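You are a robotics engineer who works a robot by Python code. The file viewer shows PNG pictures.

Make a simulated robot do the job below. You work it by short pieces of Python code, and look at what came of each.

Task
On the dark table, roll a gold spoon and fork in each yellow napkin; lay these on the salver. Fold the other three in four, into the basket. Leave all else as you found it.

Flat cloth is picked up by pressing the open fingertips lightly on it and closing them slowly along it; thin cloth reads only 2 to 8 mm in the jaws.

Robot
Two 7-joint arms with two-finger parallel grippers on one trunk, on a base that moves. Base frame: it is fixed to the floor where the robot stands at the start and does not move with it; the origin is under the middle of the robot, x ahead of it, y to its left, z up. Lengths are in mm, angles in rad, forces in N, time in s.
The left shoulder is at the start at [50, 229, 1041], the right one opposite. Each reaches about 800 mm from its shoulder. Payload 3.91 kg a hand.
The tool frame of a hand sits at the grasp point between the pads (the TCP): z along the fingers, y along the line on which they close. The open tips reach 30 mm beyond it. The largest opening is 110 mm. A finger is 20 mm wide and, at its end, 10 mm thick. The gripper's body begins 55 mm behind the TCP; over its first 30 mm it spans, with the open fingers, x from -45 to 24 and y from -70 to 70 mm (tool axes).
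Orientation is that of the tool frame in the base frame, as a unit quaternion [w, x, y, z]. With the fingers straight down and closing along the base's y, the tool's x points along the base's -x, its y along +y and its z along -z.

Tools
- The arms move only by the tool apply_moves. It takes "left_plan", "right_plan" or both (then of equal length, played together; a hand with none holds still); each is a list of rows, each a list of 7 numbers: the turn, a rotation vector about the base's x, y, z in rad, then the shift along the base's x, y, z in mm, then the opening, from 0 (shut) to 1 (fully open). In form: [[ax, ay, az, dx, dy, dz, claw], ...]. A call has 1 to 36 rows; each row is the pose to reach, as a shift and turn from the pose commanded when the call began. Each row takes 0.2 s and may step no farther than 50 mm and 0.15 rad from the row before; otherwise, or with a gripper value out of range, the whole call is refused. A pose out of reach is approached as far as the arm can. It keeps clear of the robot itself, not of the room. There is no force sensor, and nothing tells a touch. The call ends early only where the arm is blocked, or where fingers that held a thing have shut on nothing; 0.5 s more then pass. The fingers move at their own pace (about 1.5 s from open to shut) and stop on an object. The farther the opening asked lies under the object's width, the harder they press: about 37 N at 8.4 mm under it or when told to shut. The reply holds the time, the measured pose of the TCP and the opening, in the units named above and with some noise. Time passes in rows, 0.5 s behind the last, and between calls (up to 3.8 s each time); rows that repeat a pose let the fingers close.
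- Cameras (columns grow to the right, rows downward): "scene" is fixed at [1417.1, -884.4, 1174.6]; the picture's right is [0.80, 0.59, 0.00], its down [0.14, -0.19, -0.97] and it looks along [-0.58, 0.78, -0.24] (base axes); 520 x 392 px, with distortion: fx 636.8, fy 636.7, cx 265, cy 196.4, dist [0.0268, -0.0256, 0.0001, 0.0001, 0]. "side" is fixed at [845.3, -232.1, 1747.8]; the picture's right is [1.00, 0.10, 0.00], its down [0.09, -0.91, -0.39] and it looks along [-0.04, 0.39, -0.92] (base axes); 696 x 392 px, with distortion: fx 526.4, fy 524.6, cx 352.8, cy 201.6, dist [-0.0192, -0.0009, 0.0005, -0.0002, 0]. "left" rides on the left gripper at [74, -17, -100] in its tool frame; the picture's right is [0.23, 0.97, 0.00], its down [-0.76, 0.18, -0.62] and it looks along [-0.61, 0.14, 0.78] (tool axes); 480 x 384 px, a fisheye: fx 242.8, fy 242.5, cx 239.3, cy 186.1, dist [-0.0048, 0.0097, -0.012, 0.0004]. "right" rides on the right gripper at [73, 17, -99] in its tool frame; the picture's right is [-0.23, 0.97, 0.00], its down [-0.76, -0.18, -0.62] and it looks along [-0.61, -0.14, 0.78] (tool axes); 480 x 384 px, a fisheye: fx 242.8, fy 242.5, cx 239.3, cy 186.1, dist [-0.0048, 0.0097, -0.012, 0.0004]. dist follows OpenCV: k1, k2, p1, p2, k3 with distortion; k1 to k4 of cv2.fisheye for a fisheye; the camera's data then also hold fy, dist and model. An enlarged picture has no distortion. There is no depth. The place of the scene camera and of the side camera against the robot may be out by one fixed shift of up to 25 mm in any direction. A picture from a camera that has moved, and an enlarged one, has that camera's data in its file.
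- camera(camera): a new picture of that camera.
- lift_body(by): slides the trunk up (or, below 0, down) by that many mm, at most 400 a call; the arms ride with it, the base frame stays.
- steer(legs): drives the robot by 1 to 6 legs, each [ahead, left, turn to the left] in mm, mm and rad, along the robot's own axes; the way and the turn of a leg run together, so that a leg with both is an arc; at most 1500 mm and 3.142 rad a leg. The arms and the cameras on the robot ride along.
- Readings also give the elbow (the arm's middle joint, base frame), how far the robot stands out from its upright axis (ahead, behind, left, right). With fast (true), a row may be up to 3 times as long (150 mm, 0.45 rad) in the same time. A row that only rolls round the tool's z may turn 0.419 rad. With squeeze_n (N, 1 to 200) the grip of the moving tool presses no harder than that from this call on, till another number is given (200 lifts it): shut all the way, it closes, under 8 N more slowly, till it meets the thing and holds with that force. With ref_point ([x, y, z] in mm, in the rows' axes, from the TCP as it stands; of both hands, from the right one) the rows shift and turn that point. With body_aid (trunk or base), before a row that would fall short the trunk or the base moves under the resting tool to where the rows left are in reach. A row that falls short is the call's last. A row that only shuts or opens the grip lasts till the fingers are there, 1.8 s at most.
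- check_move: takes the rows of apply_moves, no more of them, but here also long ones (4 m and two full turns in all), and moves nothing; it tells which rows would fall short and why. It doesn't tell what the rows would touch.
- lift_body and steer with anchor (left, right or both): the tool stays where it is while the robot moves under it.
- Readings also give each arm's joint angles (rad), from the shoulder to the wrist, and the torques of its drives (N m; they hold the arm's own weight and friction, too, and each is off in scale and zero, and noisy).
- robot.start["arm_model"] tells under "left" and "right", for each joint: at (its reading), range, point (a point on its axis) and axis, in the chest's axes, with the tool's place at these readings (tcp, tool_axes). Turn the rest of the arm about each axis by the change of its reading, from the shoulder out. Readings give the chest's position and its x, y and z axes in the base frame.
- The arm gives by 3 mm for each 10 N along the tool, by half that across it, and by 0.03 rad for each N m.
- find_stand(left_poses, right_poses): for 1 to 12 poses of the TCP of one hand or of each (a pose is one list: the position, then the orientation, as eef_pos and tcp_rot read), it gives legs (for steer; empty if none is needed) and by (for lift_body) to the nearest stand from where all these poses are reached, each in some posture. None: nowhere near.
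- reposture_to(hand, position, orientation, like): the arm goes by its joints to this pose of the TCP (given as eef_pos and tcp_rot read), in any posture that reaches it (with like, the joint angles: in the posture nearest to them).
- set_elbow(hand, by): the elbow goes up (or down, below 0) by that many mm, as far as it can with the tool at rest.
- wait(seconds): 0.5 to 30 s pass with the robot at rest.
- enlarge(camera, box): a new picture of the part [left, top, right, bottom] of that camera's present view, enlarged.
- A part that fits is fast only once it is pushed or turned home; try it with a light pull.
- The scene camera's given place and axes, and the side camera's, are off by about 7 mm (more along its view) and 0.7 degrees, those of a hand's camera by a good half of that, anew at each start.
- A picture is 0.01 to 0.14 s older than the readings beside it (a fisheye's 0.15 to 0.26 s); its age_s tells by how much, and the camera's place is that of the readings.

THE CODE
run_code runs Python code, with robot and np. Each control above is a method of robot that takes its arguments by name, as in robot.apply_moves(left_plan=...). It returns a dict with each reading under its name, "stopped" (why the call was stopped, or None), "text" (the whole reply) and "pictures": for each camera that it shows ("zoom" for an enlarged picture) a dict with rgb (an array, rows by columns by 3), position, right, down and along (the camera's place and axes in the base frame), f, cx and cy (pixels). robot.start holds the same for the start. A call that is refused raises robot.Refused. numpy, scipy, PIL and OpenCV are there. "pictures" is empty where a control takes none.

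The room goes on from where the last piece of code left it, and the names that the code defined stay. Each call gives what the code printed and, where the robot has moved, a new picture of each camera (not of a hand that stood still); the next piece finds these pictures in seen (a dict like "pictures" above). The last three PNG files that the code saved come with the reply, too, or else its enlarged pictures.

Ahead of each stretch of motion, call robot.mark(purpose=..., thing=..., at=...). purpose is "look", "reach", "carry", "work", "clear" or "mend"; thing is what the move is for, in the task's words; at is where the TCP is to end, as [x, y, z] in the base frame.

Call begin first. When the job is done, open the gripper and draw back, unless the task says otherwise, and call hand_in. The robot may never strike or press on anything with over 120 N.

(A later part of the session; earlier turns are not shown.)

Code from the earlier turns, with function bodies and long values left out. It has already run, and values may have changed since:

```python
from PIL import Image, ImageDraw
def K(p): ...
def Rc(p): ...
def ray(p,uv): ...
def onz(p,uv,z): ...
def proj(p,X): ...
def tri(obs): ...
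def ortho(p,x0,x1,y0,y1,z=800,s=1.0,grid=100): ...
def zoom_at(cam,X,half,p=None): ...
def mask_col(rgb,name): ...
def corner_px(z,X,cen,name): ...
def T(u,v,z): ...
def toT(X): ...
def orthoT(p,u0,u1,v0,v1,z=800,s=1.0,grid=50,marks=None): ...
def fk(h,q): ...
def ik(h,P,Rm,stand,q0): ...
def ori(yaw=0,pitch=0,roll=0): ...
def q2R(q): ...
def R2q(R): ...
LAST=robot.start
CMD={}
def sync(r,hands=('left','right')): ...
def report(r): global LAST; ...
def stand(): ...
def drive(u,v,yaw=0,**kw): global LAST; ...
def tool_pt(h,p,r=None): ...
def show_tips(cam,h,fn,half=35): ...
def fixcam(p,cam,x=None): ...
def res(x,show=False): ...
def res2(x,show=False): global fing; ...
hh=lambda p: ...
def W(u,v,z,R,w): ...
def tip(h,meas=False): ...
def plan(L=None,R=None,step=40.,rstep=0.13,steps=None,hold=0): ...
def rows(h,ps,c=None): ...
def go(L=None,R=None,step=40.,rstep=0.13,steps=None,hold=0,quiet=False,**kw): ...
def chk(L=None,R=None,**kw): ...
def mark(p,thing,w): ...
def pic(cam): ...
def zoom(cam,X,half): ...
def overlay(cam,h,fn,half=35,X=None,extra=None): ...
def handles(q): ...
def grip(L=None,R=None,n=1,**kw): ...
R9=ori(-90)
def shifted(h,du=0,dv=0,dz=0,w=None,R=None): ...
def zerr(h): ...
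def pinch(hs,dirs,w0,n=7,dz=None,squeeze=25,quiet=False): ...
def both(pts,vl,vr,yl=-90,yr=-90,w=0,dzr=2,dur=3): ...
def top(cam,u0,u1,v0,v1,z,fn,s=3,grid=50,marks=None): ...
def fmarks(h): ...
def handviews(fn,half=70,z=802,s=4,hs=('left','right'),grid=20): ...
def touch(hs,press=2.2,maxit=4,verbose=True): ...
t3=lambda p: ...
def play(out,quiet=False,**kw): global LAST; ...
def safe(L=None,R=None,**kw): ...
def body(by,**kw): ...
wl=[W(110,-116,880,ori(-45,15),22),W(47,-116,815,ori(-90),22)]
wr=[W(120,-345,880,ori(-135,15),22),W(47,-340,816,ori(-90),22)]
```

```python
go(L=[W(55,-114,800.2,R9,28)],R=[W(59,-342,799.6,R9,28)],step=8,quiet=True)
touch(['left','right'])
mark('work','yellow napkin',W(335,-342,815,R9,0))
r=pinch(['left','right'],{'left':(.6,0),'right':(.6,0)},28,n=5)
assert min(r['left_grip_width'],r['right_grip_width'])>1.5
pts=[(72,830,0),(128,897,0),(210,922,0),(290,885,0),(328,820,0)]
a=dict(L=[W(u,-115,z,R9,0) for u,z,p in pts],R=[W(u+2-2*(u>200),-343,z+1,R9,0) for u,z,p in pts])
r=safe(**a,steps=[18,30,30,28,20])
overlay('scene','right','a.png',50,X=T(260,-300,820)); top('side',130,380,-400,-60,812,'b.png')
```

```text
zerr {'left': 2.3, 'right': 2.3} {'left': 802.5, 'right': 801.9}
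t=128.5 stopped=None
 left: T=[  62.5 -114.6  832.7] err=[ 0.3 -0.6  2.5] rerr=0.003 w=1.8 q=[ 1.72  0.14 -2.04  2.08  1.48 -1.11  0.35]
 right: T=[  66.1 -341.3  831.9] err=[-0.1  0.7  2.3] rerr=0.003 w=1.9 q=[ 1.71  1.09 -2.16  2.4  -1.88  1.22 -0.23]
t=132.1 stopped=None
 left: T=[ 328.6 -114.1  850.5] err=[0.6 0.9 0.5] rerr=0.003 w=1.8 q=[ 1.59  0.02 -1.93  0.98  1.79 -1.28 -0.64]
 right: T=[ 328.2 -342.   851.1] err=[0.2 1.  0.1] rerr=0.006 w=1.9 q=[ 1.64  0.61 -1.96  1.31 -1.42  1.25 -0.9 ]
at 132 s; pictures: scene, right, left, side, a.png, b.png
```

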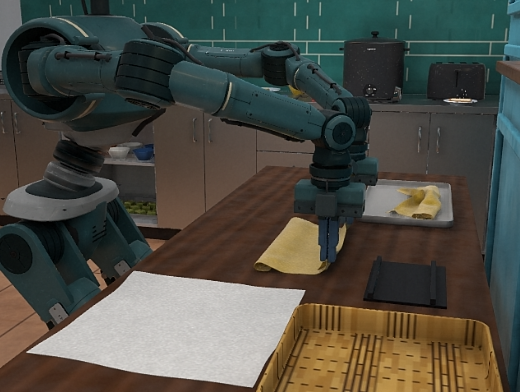

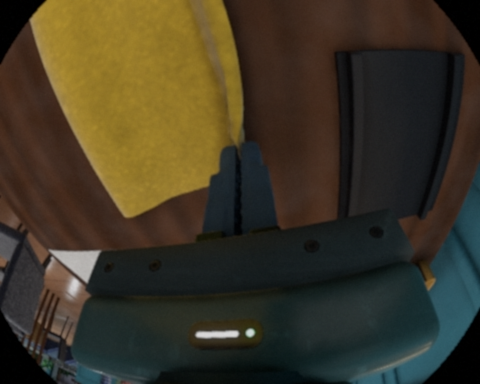

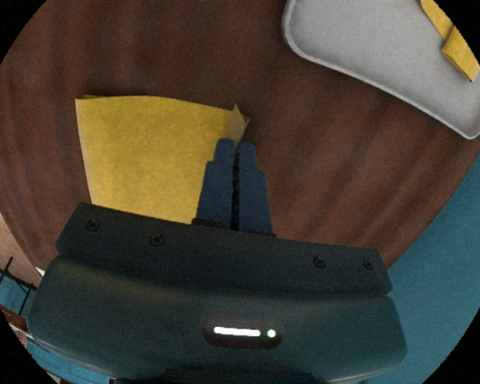

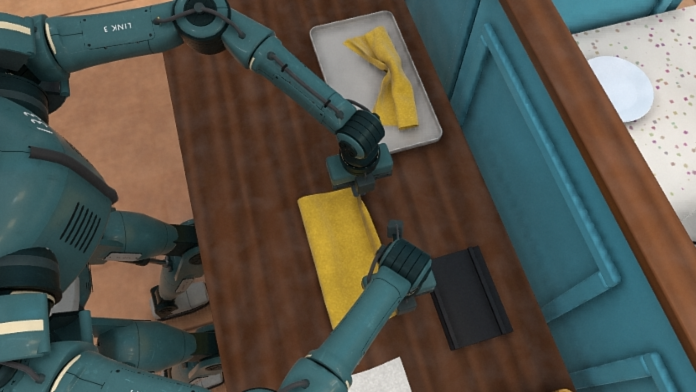

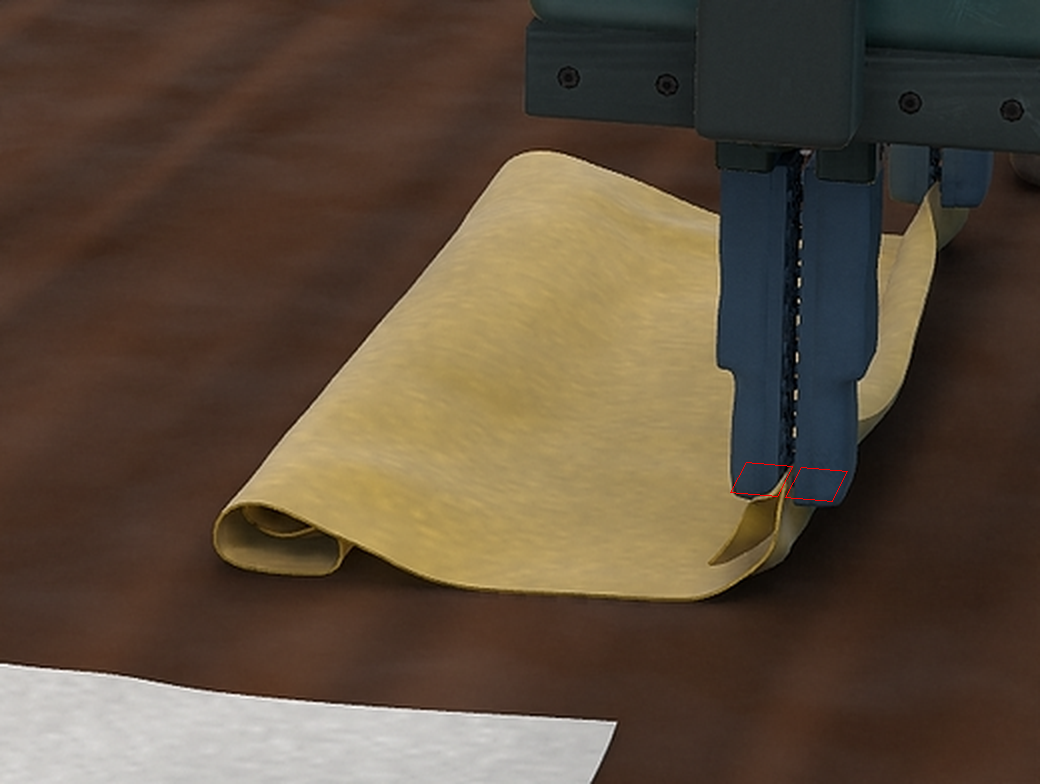

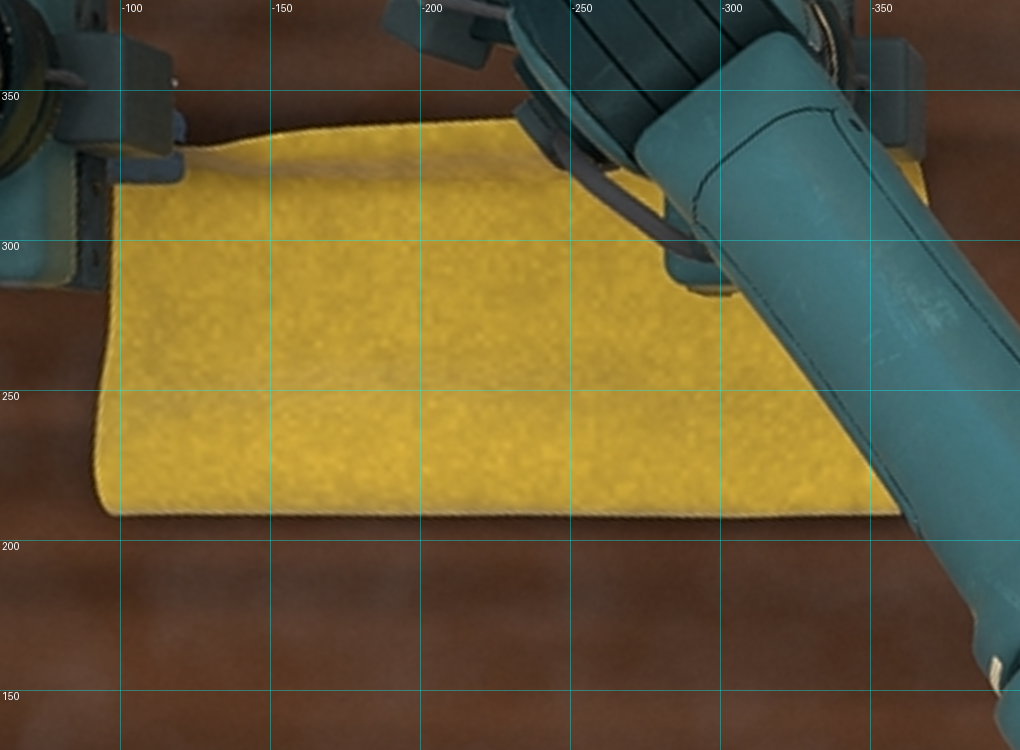

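```python
safe(L=[W(336,-115,812,R9,0)],R=[W(336,-343,813,R9,0)],step=8,quiet=True)
mark('clear','yellow napkin',shifted('right',40,0,30))
R22=ori(-90,22)
wl=[W(335,-115,818,ori(-90,8),30),W(337,-115,815,R22,30),W(380,-115,815,R22,30),W(382,-115,850,R22,30)]
wr=[W(335,-343,819,ori(-90,8),30),W(337,-343,816.5,R22,30),W(380,-343,816.5,R22,30),W(382,-343,852,R22,30)]
r=safe(L=wl,R=wr,steps=[8,8,10,18])
overlay('scene','right','a.png',55,X=T(290,-300,820)); handviews('c.png',z=804,half=70,s=4)
```

```text
t=135.8 stopped=None
 left: T=[ 370.1 -115.2  878.3] err=[-0.7 -0.2  0.5] rerr=0.004 w=29.8 q=[ 1.7   0.07 -2.03  1.18  1.49 -1.04 -0.37]
 right: T=[ 370.2 -342.6  881.2] err=[-0.5  0.4  1.4] rerr=0.010 w=29.8 q=[ 1.72  0.68 -2.    1.48 -1.73  0.99 -0.69]
at 136 s; pictures: scene, right, left, side, a.png, c.png
```

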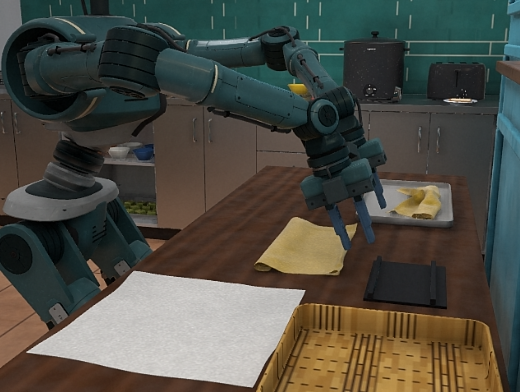

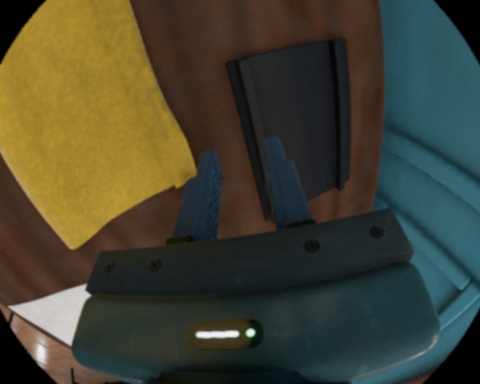

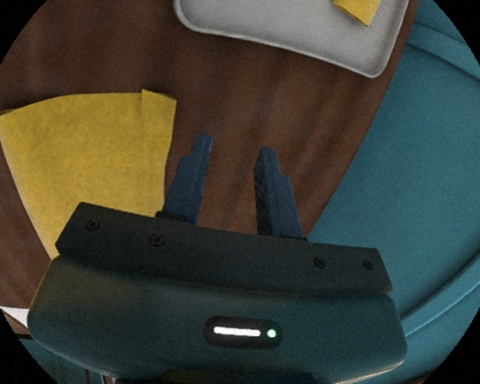

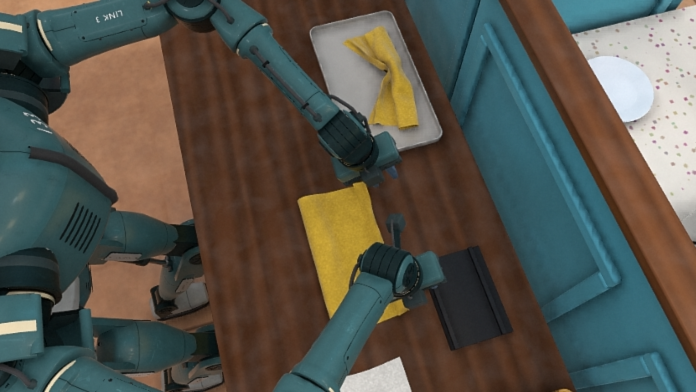

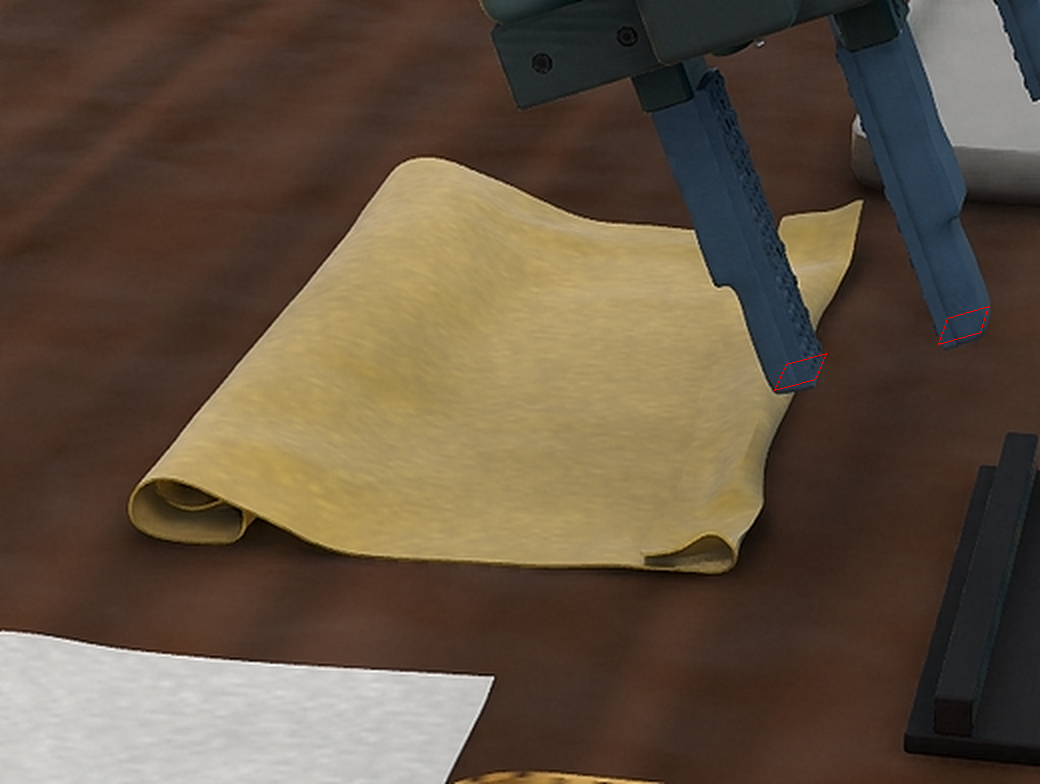

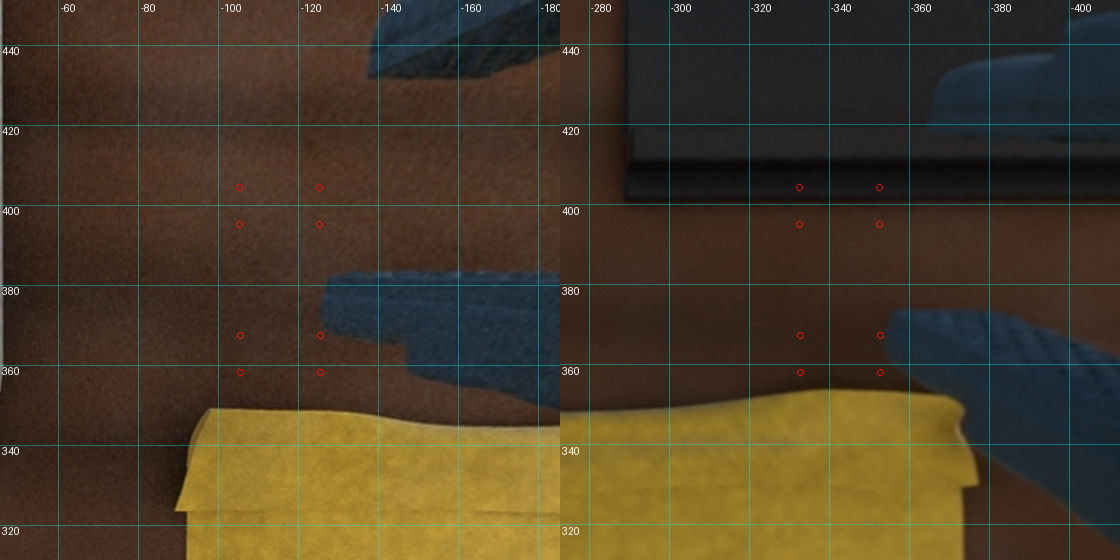

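```python
top('side',330,560,-60,330,810,'b.png',s=3,grid=25)
z=zoom('scene',T(460,130,820),42); Image.fromarray(z['rgb']).resize((1040,784),Image.LANCZOS).save('a.png')
for st in[(-150,110,1121),(-150,110,1060)]:
    print(st)
    for n,h,P,R in [('R',"right",T(420,50,833),ori(-110)),('Rover','right',T(485,30,855),ori(-90,12)),('L','left',T(420,240,833),ori(-70)),('B','right',T(232,-232,833),ori(-90)),('Blay','right',T(410,140,836),ori(-90,10))]:
        print('  ',n,*ik(h,P,R.as_matrix(),st,np.array(LAST[h+'_joint angles'])))
```

```text
(-150, 110, 1121)
   R [ 1.54  0.15 -1.89  0.99 -1.42  1.28 -0.4 ] 0.0022629346790669857
   Rover [ 1.56  0.14 -1.88  0.86 -1.52  1.17 -0.82] 0.0034326696532252197
   L [ 1.6   0.32 -1.98  1.12  1.77 -1.23 -0.47] 0.0007726183125438666
   B [ 1.76  1.25 -2.13  2.   -1.67  1.21 -0.82] 0.0011810881697169012
   Blay [ 1.55 -0.02 -1.91  1.02 -1.56  1.18 -0.5 ] 0.002177918625217851
(-150, 110, 1060)
   R [ 1.65  0.18 -1.86  1.05 -1.36  1.37 -0.39] 0.0021000778773578306
   Rover [ 1.66  0.16 -1.85  0.91 -1.48  1.26 -0.82] 0.003185669396672803
   L [ 1.7   0.35 -1.94  1.17  1.82 -1.32 -0.46] 0.000735123103790904
   B [ 1.86  1.3  -2.03  2.04 -1.58  1.38 -0.84] 0.0012812822721524123
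   Blay [ 1.66  0.01 -1.87  1.08 -1.5   1.27 -0.5 ] 0.002064372010594994
at 136 s; pictures: b.png, a.png
```

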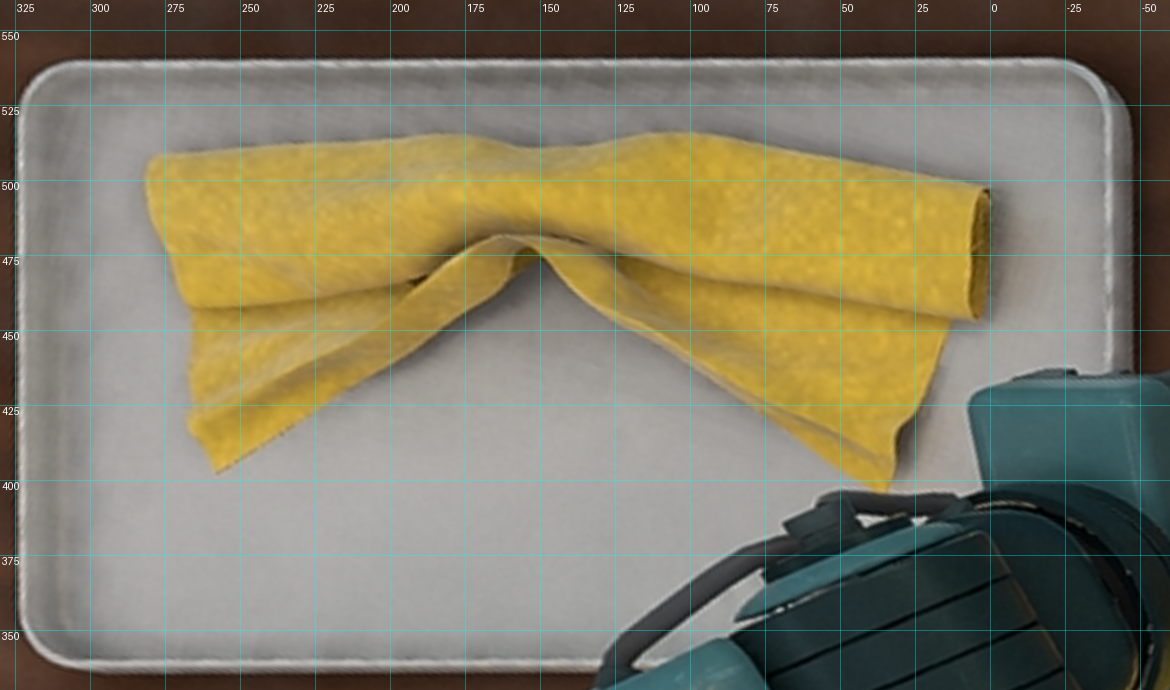

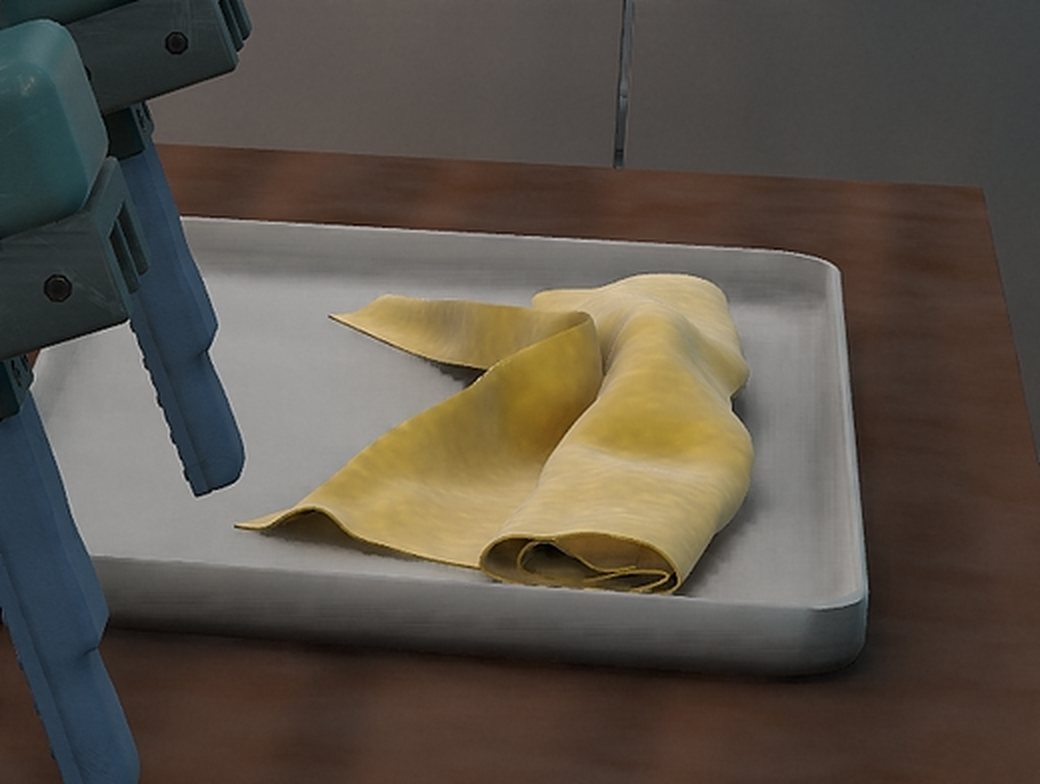

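```python
sdp=pic('side')
def tri_top(uvz,zs_,px,k=2):
    X,e=tri([(sdp,proj(sdp,T(*uvz))[0]),(zs_,(np.array(px)+.5)/k-.5)]); return toT(X),e
print(tri_top((403,258,810),z,(330,316)),tri_top((396,35,810),z,(235,525)),tri_top((481,158,810),z,(588,313)),tri_top((418,31,810),z,(318,510)))
mark('mend','rolled yellow napkin',W(420,50,840,R9,0))
safe(L=[W(335,-85,885,ori(-90,5),30)],R=[W(335,-250,885,ori(-90,5),30)],step=30,quiet=True)
r=drive(-150,110)
```

```text
(array([403.88, 261.61, 805.57]), array([0.07, 0.07])) (array([396.18,  36.95, 806.38]), array([0.57, 0.57])) (array([472.62, 136.94, 839.62]), array([0.4, 0.4])) (array([416.13,  28.44, 813.91]), array([0.95, 0.95]))
t=139.8 stopped=None
 left: T=[404.3 136.9 915.8] err=[0. 0. 0.] rerr=0.000 w=29.8 q=[ 1.73  0.16 -1.9   1.19  1.76 -1.3  -0.57]
 right: T=[405.3 -27.8 916. ] err=[0. 0. 0.] rerr=0.000 w=29.8 q=[ 1.76  0.45 -1.93  1.37 -1.41  1.29 -0.69]
stand (array([-149.15,  108.67]), np.float64(0.15161042195534952))
at 140 s; pictures: scene, right, left, side
```

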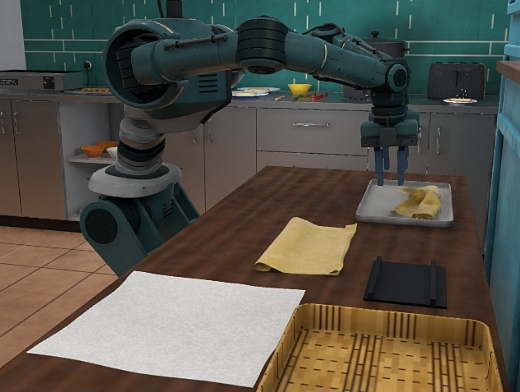

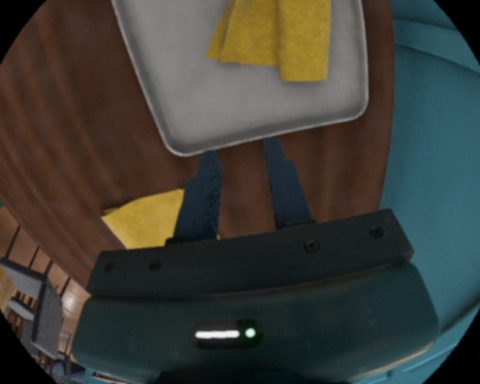

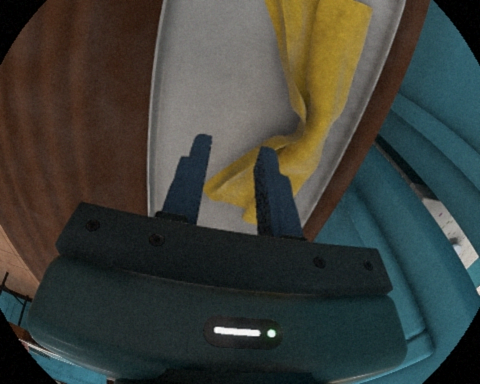

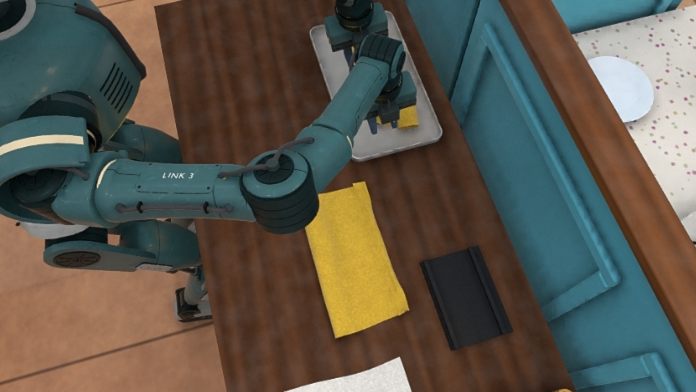

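```python
RL=ori(-58); RR=ori(-126)
wl=[W(420,235,865,ori(-68,2),25),W(429,252,820,RL,24)]
wr=[W(416,30,865,ori(-116,2),25),W(421,42,821,RR,24)]
mark('mend','rolled yellow napkin',wr[-1])
r=safe(L=wl,R=wr,steps=[35,20])
handviews('c.png',z=808,half=60,s=4)
```

```text
t=142.0 stopped=None
 left: T=[428.8 252.4 850.2] err=[-0.2  0.4  0.2] rerr=0.005 w=23.8 q=[ 1.61  0.34 -1.95  1.09  1.78 -1.27 -0.31]
 right: T=[422.5  41.3 851.5] err=[ 1.5 -0.7  0.5] rerr=0.006 w=23.8 q=[ 1.6   0.17 -1.94  1.01 -1.34  1.28 -0.14]
at 142 s; pictures: scene, right, left, side, c.png
```

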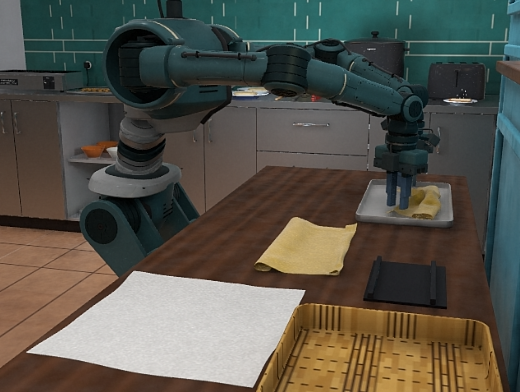

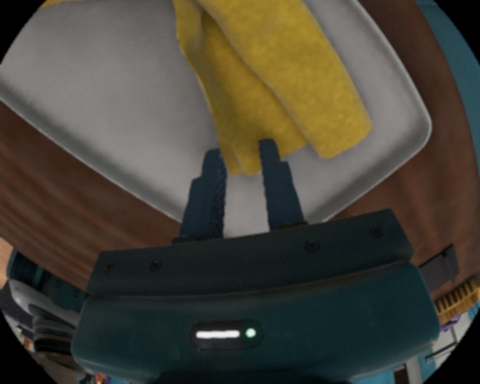

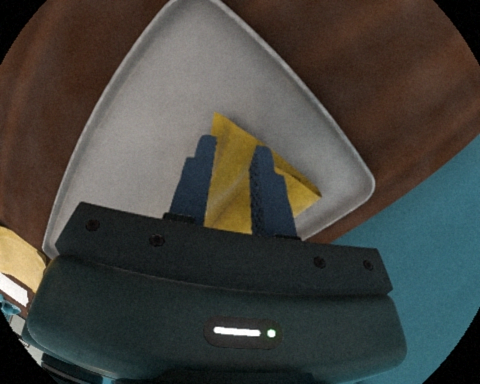

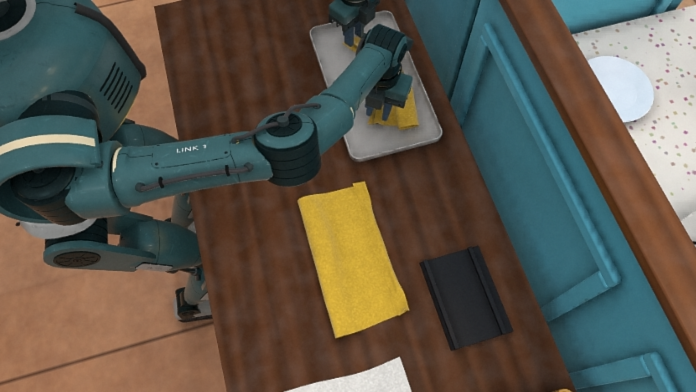

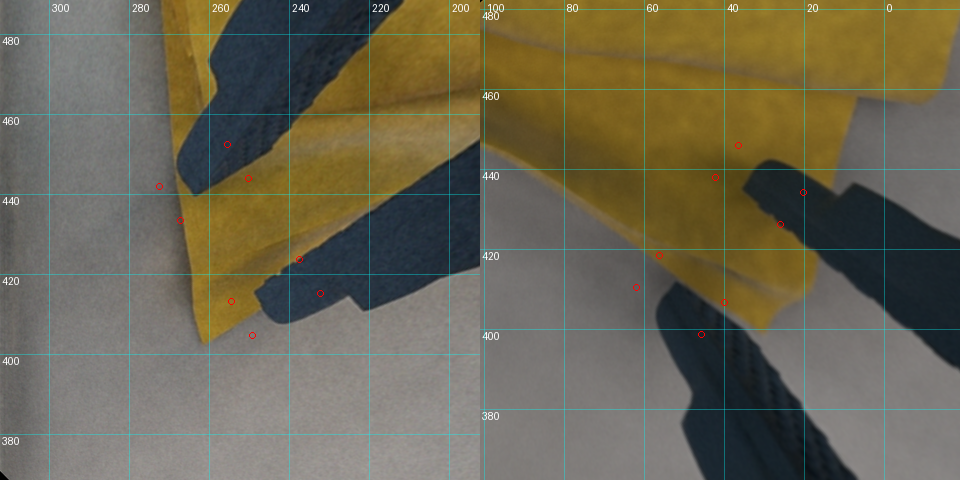

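```python
go(L=[W(431.5,247,806,RL,24)],R=[W(425.5,41,809,RR,24)],step=8,quiet=True)
touch(['left','right'])
r=pinch(['left','right'],{'left':(.85*.6,.53*.6),'right':(.8*.6,-.59*.6)},24,n=5)
assert min(r['left_grip_width'],r['right_grip_width'])>1.5
wl=[W(442,251,828,ori(-66),0),W(466,257,842,ori(-82,4),0),W(490,259,832,ori(-90,10),0)]
wr=[W(438,34,833,ori(-116),0),W(464,25,846,ori(-98,4),0),W(488,22,834,ori(-90,10),0)]
r=safe(L=wl,R=wr,step=10)
overlay('scene','right','a.png',42,X=T(470,100,825)); handviews('c.png',z=822,half=70,s=4)
```

```text
zerr {'left': 1.5, 'right': 2.0} {'left': 807.5, 'right': 811.0}
t=145.1 stopped=None
 left: T=[436.7 250.3 837.3] err=[0.1 0.1 1.3] rerr=0.005 w=1.9 q=[ 1.57  0.3  -1.94  1.02  1.77 -1.26 -0.34]
 right: T=[431.8  38.  841.1] err=[1.5 0.6 2.1] rerr=0.005 w=1.9 q=[ 1.57  0.15 -1.94  0.94 -1.35  1.28 -0.19]
t=147.4 stopped=None
 left: T=[485.4 259.8 861.6] err=[0.6 0.8 0.1] rerr=0.005 w=1.9 q=[ 1.6   0.29 -1.94  0.93  1.71 -1.16 -0.93]
 right: T=[484.   22.9 863.1] err=[ 1.2  0.9 -0.4] rerr=0.007 w=1.9 q=[ 1.58  0.14 -1.91  0.84 -1.45  1.19 -0.86]
at 147 s; pictures: scene, right, left, side, a.png, c.png
```

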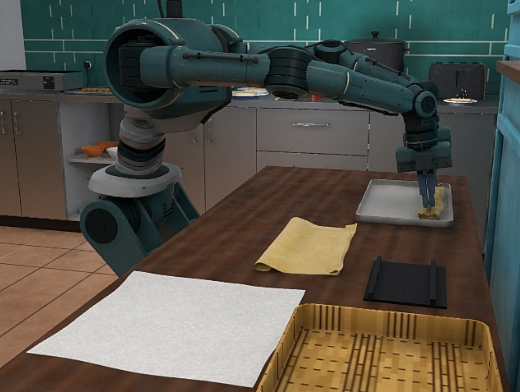

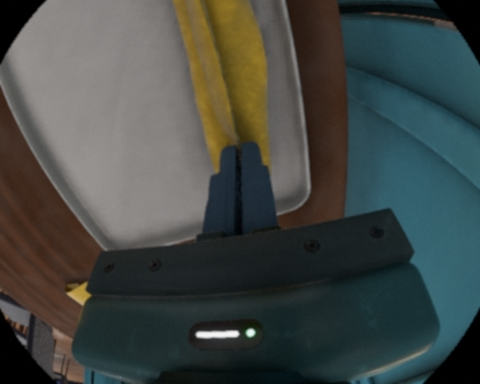

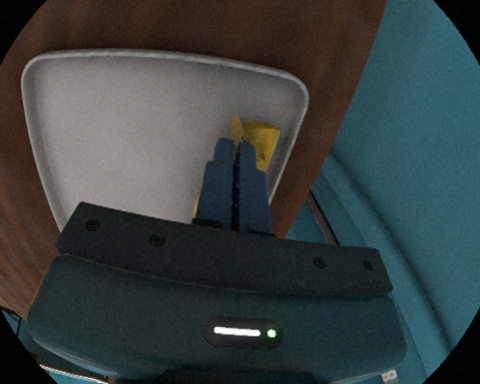

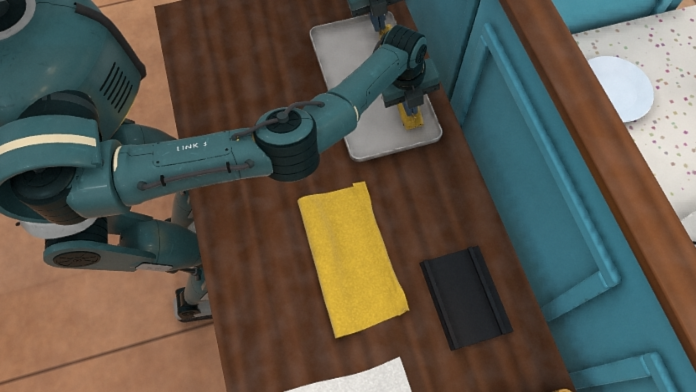

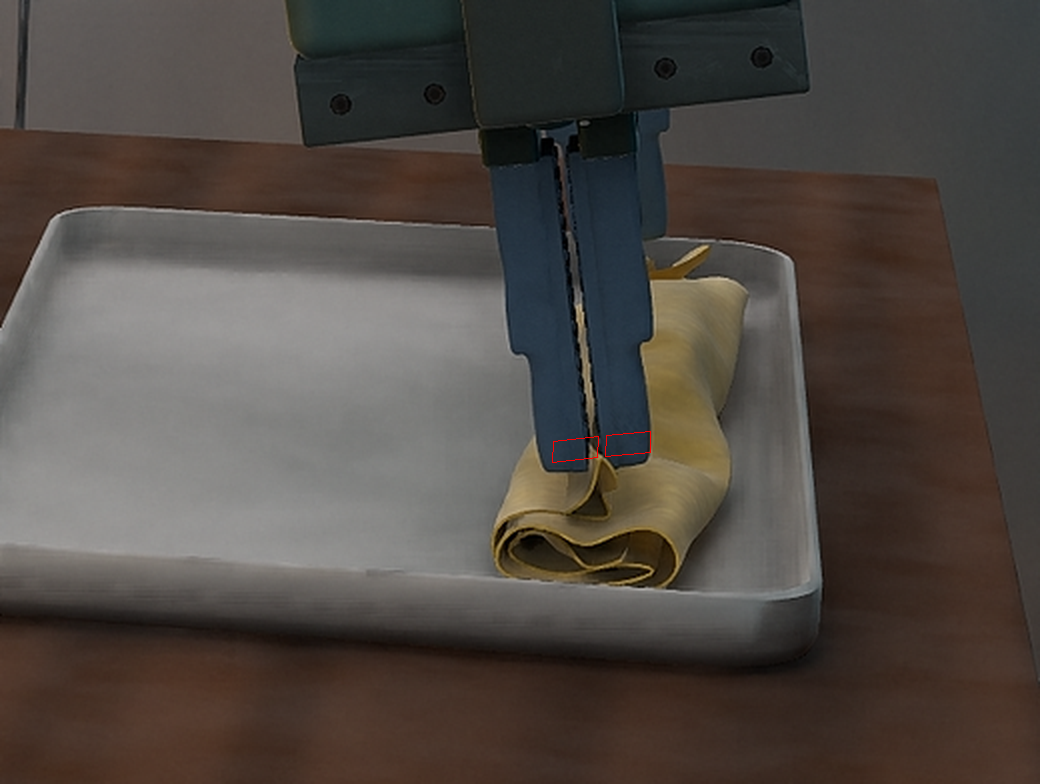

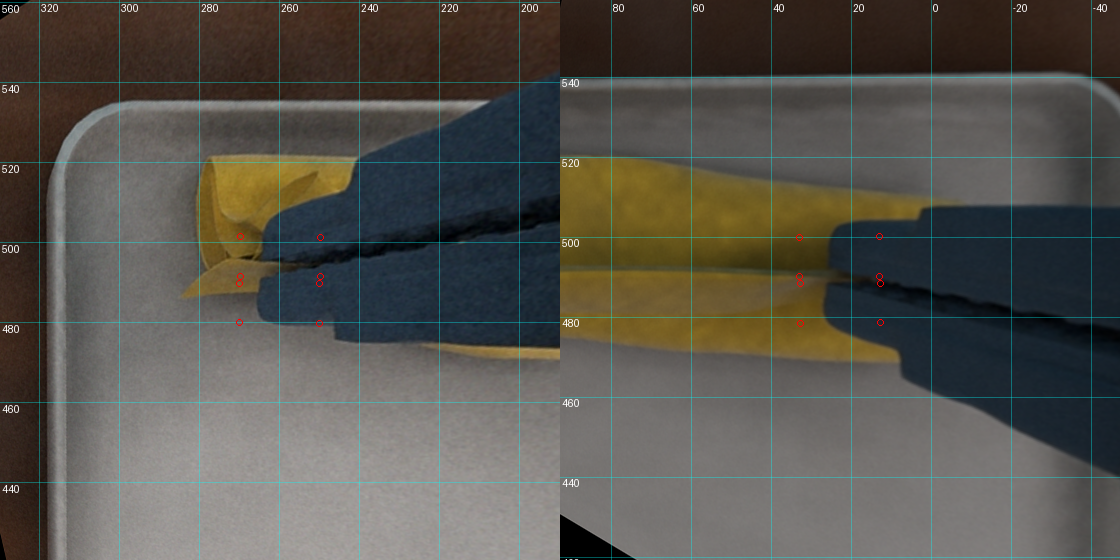

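```python
safe(L=[W(501,259,815,ori(-90,12),0)],R=[W(499,22,819,ori(-90,12),0)],step=7,quiet=True)
print(zerr('left'),zerr('right'))
mark('clear','rolled yellow napkin',shifted('right',0,0,40))
R15=ori(-90,15)
r=safe(L=[W(503,259,820,R15,16),W(508,259,840,R15,18),W(470,262,875,ori(-90,8),22)],R=[W(501,22,824,R15,16),W(506,22,844,R15,18),W(440,-50,880,ori(-90,8),30)],steps=[6,12,35])
overlay('scene','left','a.png',42,X=T(470,100,825)); top('side',330,560,-60,330,820,'b.png',s=3,grid=25)
```

```text
0.45557197798575544 0.45557197798575544
t=150.9 stopped=None
 left: T=[466.5 262.2 904.8] err=[0.6 0.2 0.1] rerr=0.003 w=21.0 q=[ 1.7   0.35 -1.93  1.06  1.74 -1.24 -0.88]
 right: T=[437.  -49.6 910.5] err=[1.1 0.4 0.8] rerr=0.003 w=30.1 q=[ 1.74  0.45 -1.95  1.27 -1.43  1.23 -0.78]
at 151 s; pictures: scene, right, left, side, a.png, b.png
```

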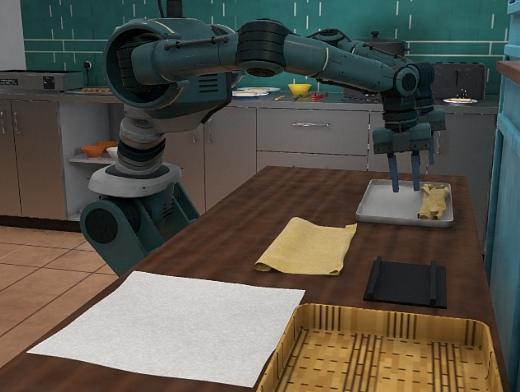

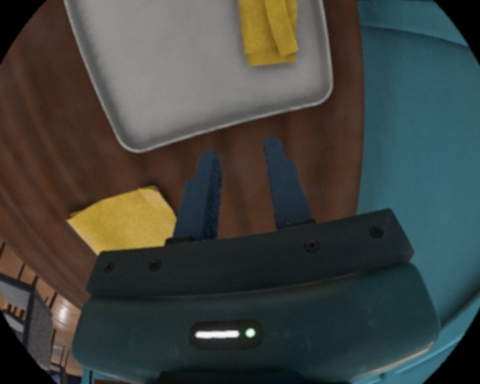

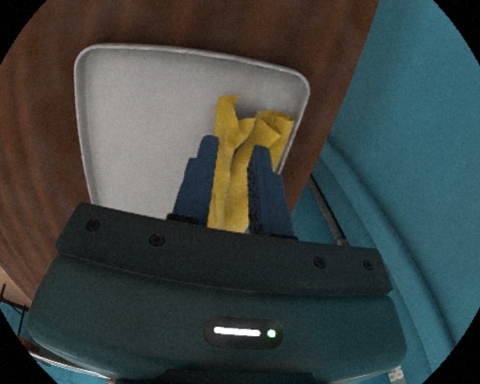

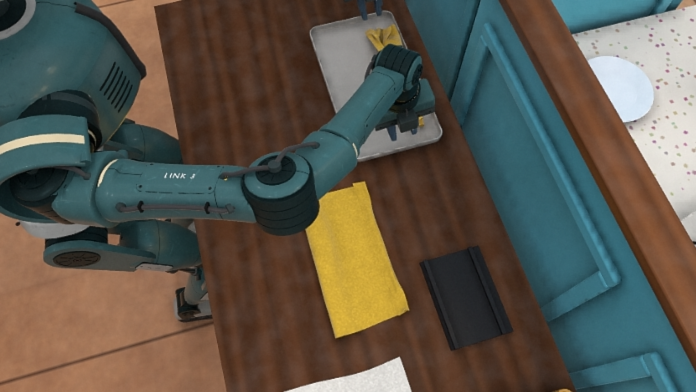

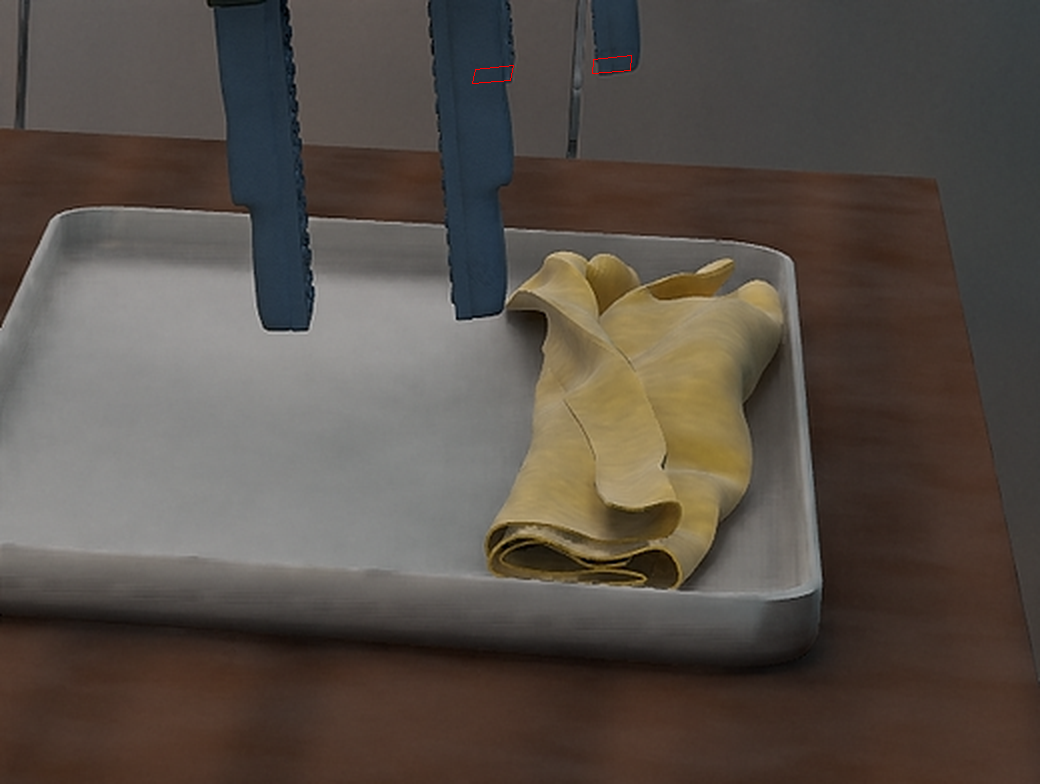

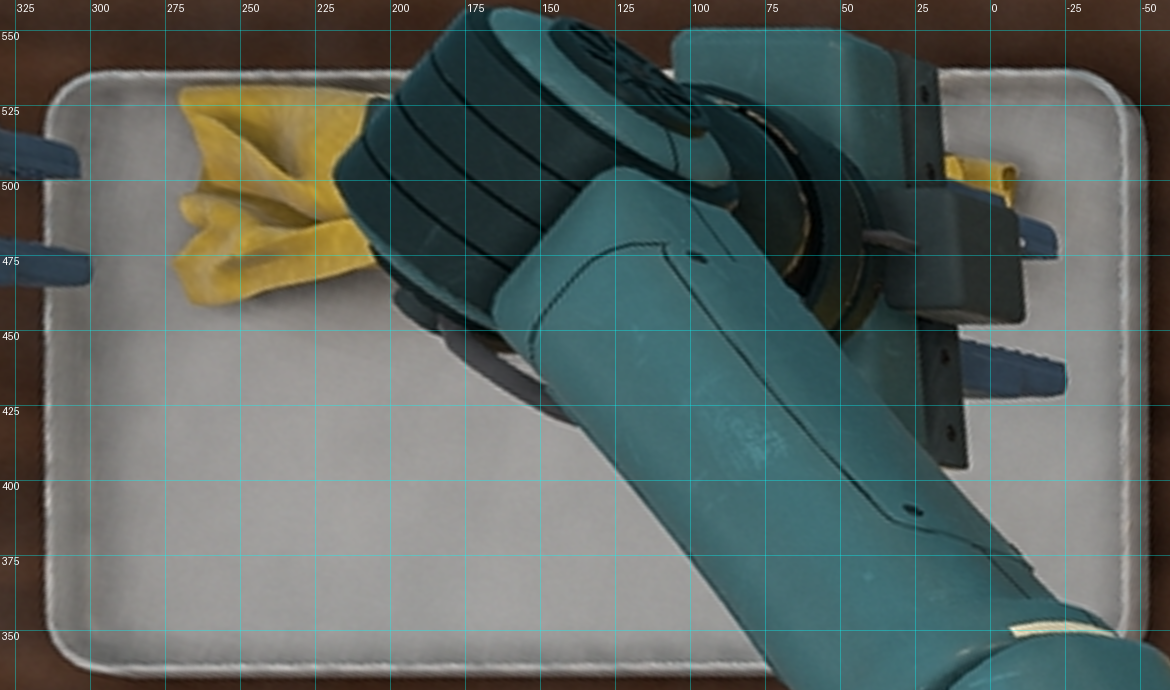

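```python
wr=[W(290,-205,865,R9,56),W(234,-232,838,R9,64),W(233,-232,807,R9,64)]
mark('reach','yellow napkin',wr[-1])
r=safe(R=wr,steps=[40,30,12])
top('side',330,560,-60,330,820,'b.png',s=3,grid=25)
z=zoom('left',T(490,240,820),70); Image.fromarray(z['rgb']).resize((960,960),Image.LANCZOS).save('c.png')
overlay('scene','right','a.png',55,X=T(270,-280,820))
```

```text
t=153.6 stopped=None
 left: T=[465.7 262.3 904.7] err=[-0.1  0.3 -0. ] rerr=0.003 w=21.0 q=[ 1.7   0.35 -1.93  1.07  1.74 -1.25 -0.88]
 right: T=[ 233.8 -232.1  836.7] err=[ 0.8 -0.1 -0.3] rerr=0.004 w=63.4 q=[ 1.78  1.25 -2.13  2.   -1.67  1.21 -0.82]
at 154 s; pictures: scene, right, side, b.png, c.png, a.png
```

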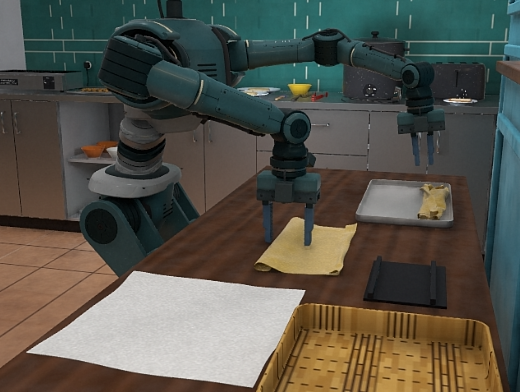

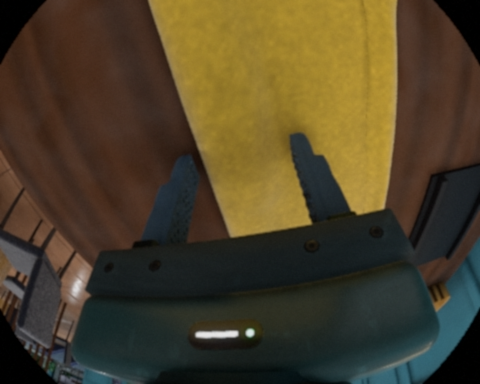

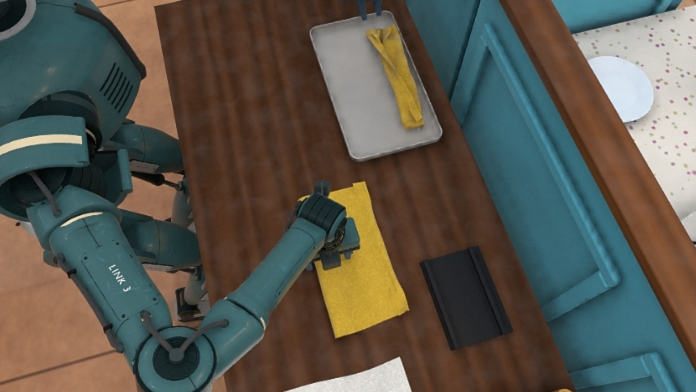

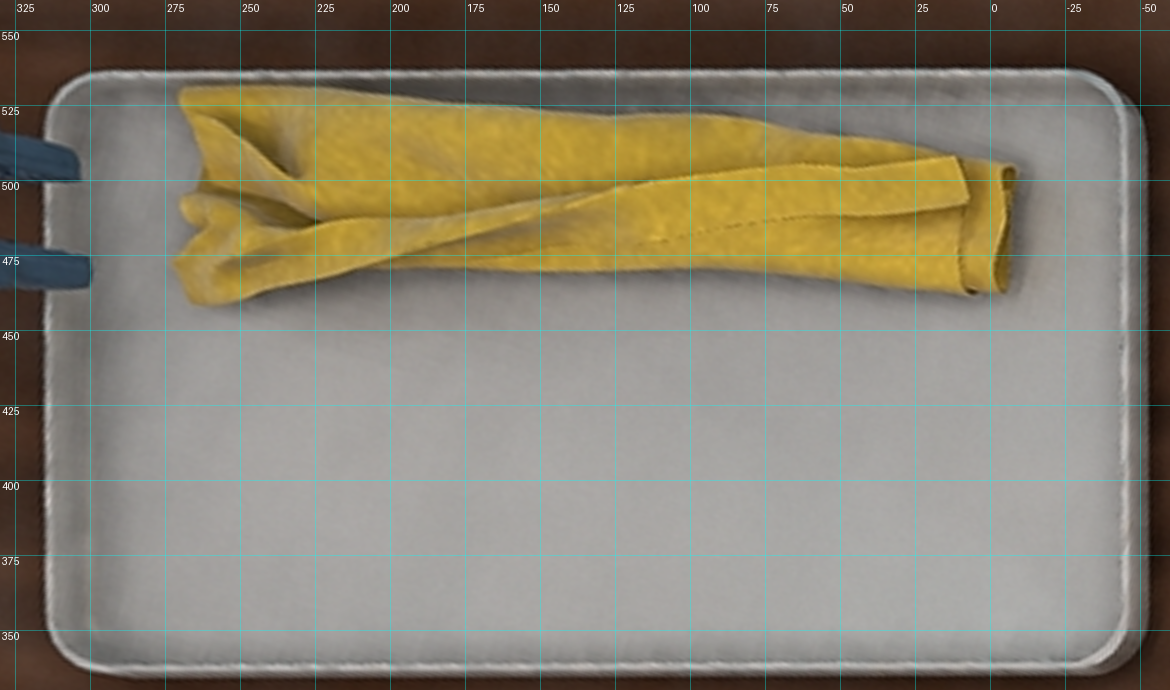

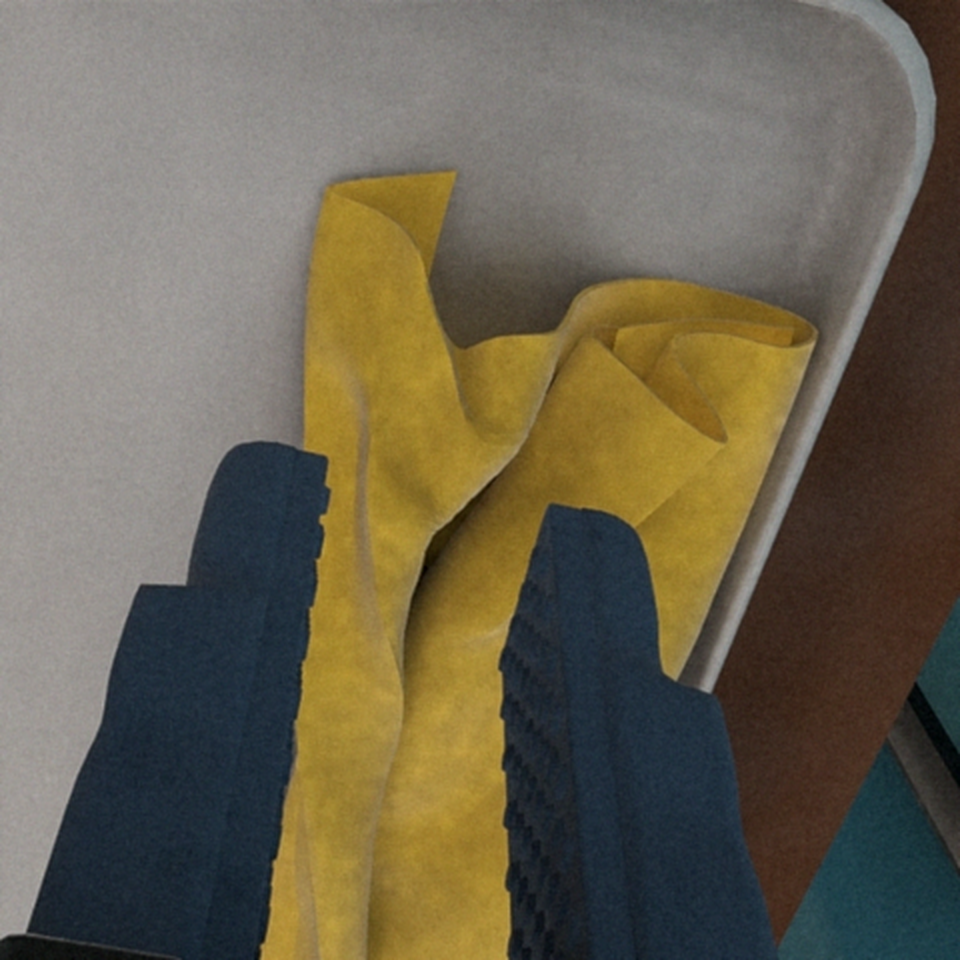

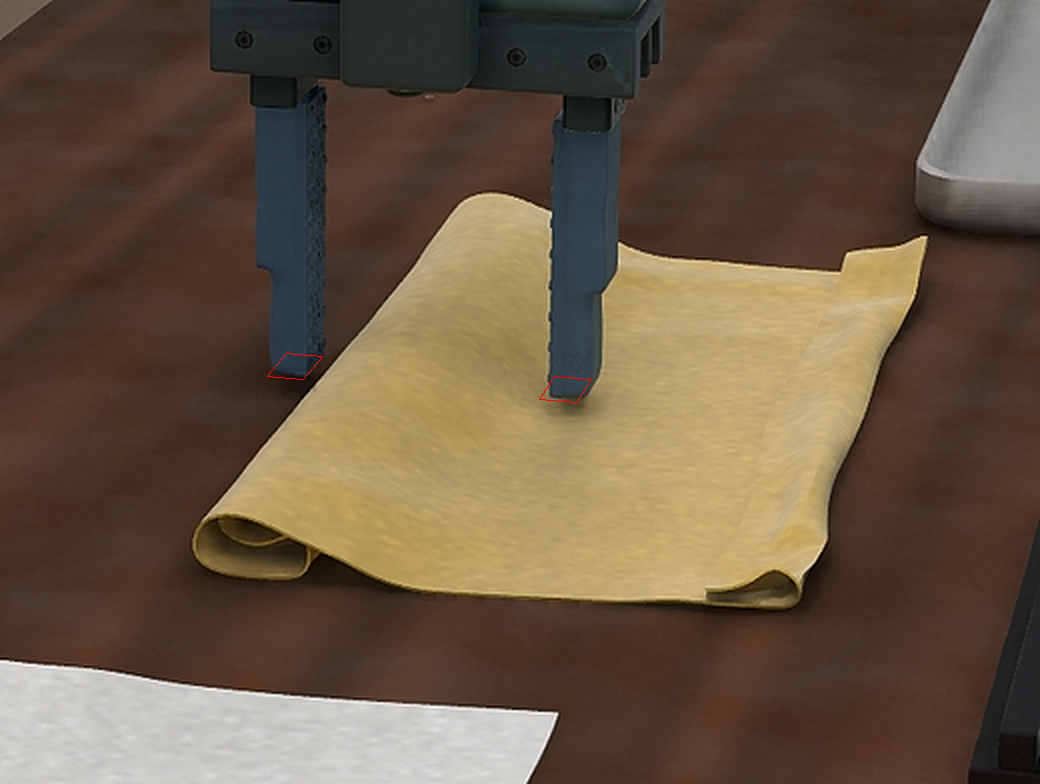

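```python
c=W(232,-232,803.8,R9,64)
r=play({'right':[[c[0],c[1],w] for w in(56,48,40,32,24,16,8,0,0)]},squeeze_n=15,quiet=True); print(r['right_grip_width'],zerr('right'))
assert r['right_grip_width']>8
wr=[W(238,-230,845,R9,0),W(255,-190,915,R9,0),W(262,40,925,R9,0),W(280,137,918,R9,0)]
wl=[W(455,275,878,ori(-90,7),22),W(440,300,882,ori(-90,6),22),W(410,365,890,ori(-90,3),24),W(400,385,890,ori(-90,2),24)]
mark('carry','rolled yellow napkin',wr[-1])
r=safe(R=wr,L=wl,steps=[14,22,28,24])
overlay('scene','right','a.png',55,X=T(320,80,870)); top('side',200,560,-60,330,830,'b.png',s=2.4,grid=50)
```

```text
13.0 0.5
t=167.0 stopped=None
 left: T=[399.1 385.7 919.8] err=[ 0.2  0.7 -0.2] rerr=0.001 w=24.0 q=[ 1.78  0.74 -1.95  1.38  1.75 -1.34 -0.98]
 right: T=[281.1 137.6 948.7] err=[1.1 0.6 0.7] rerr=0.002 w=12.5 q=[ 1.84  0.14 -1.84  1.57 -1.3   1.35 -0.21]
at 168 s; pictures: scene, right, left, side, a.png, b.png
```

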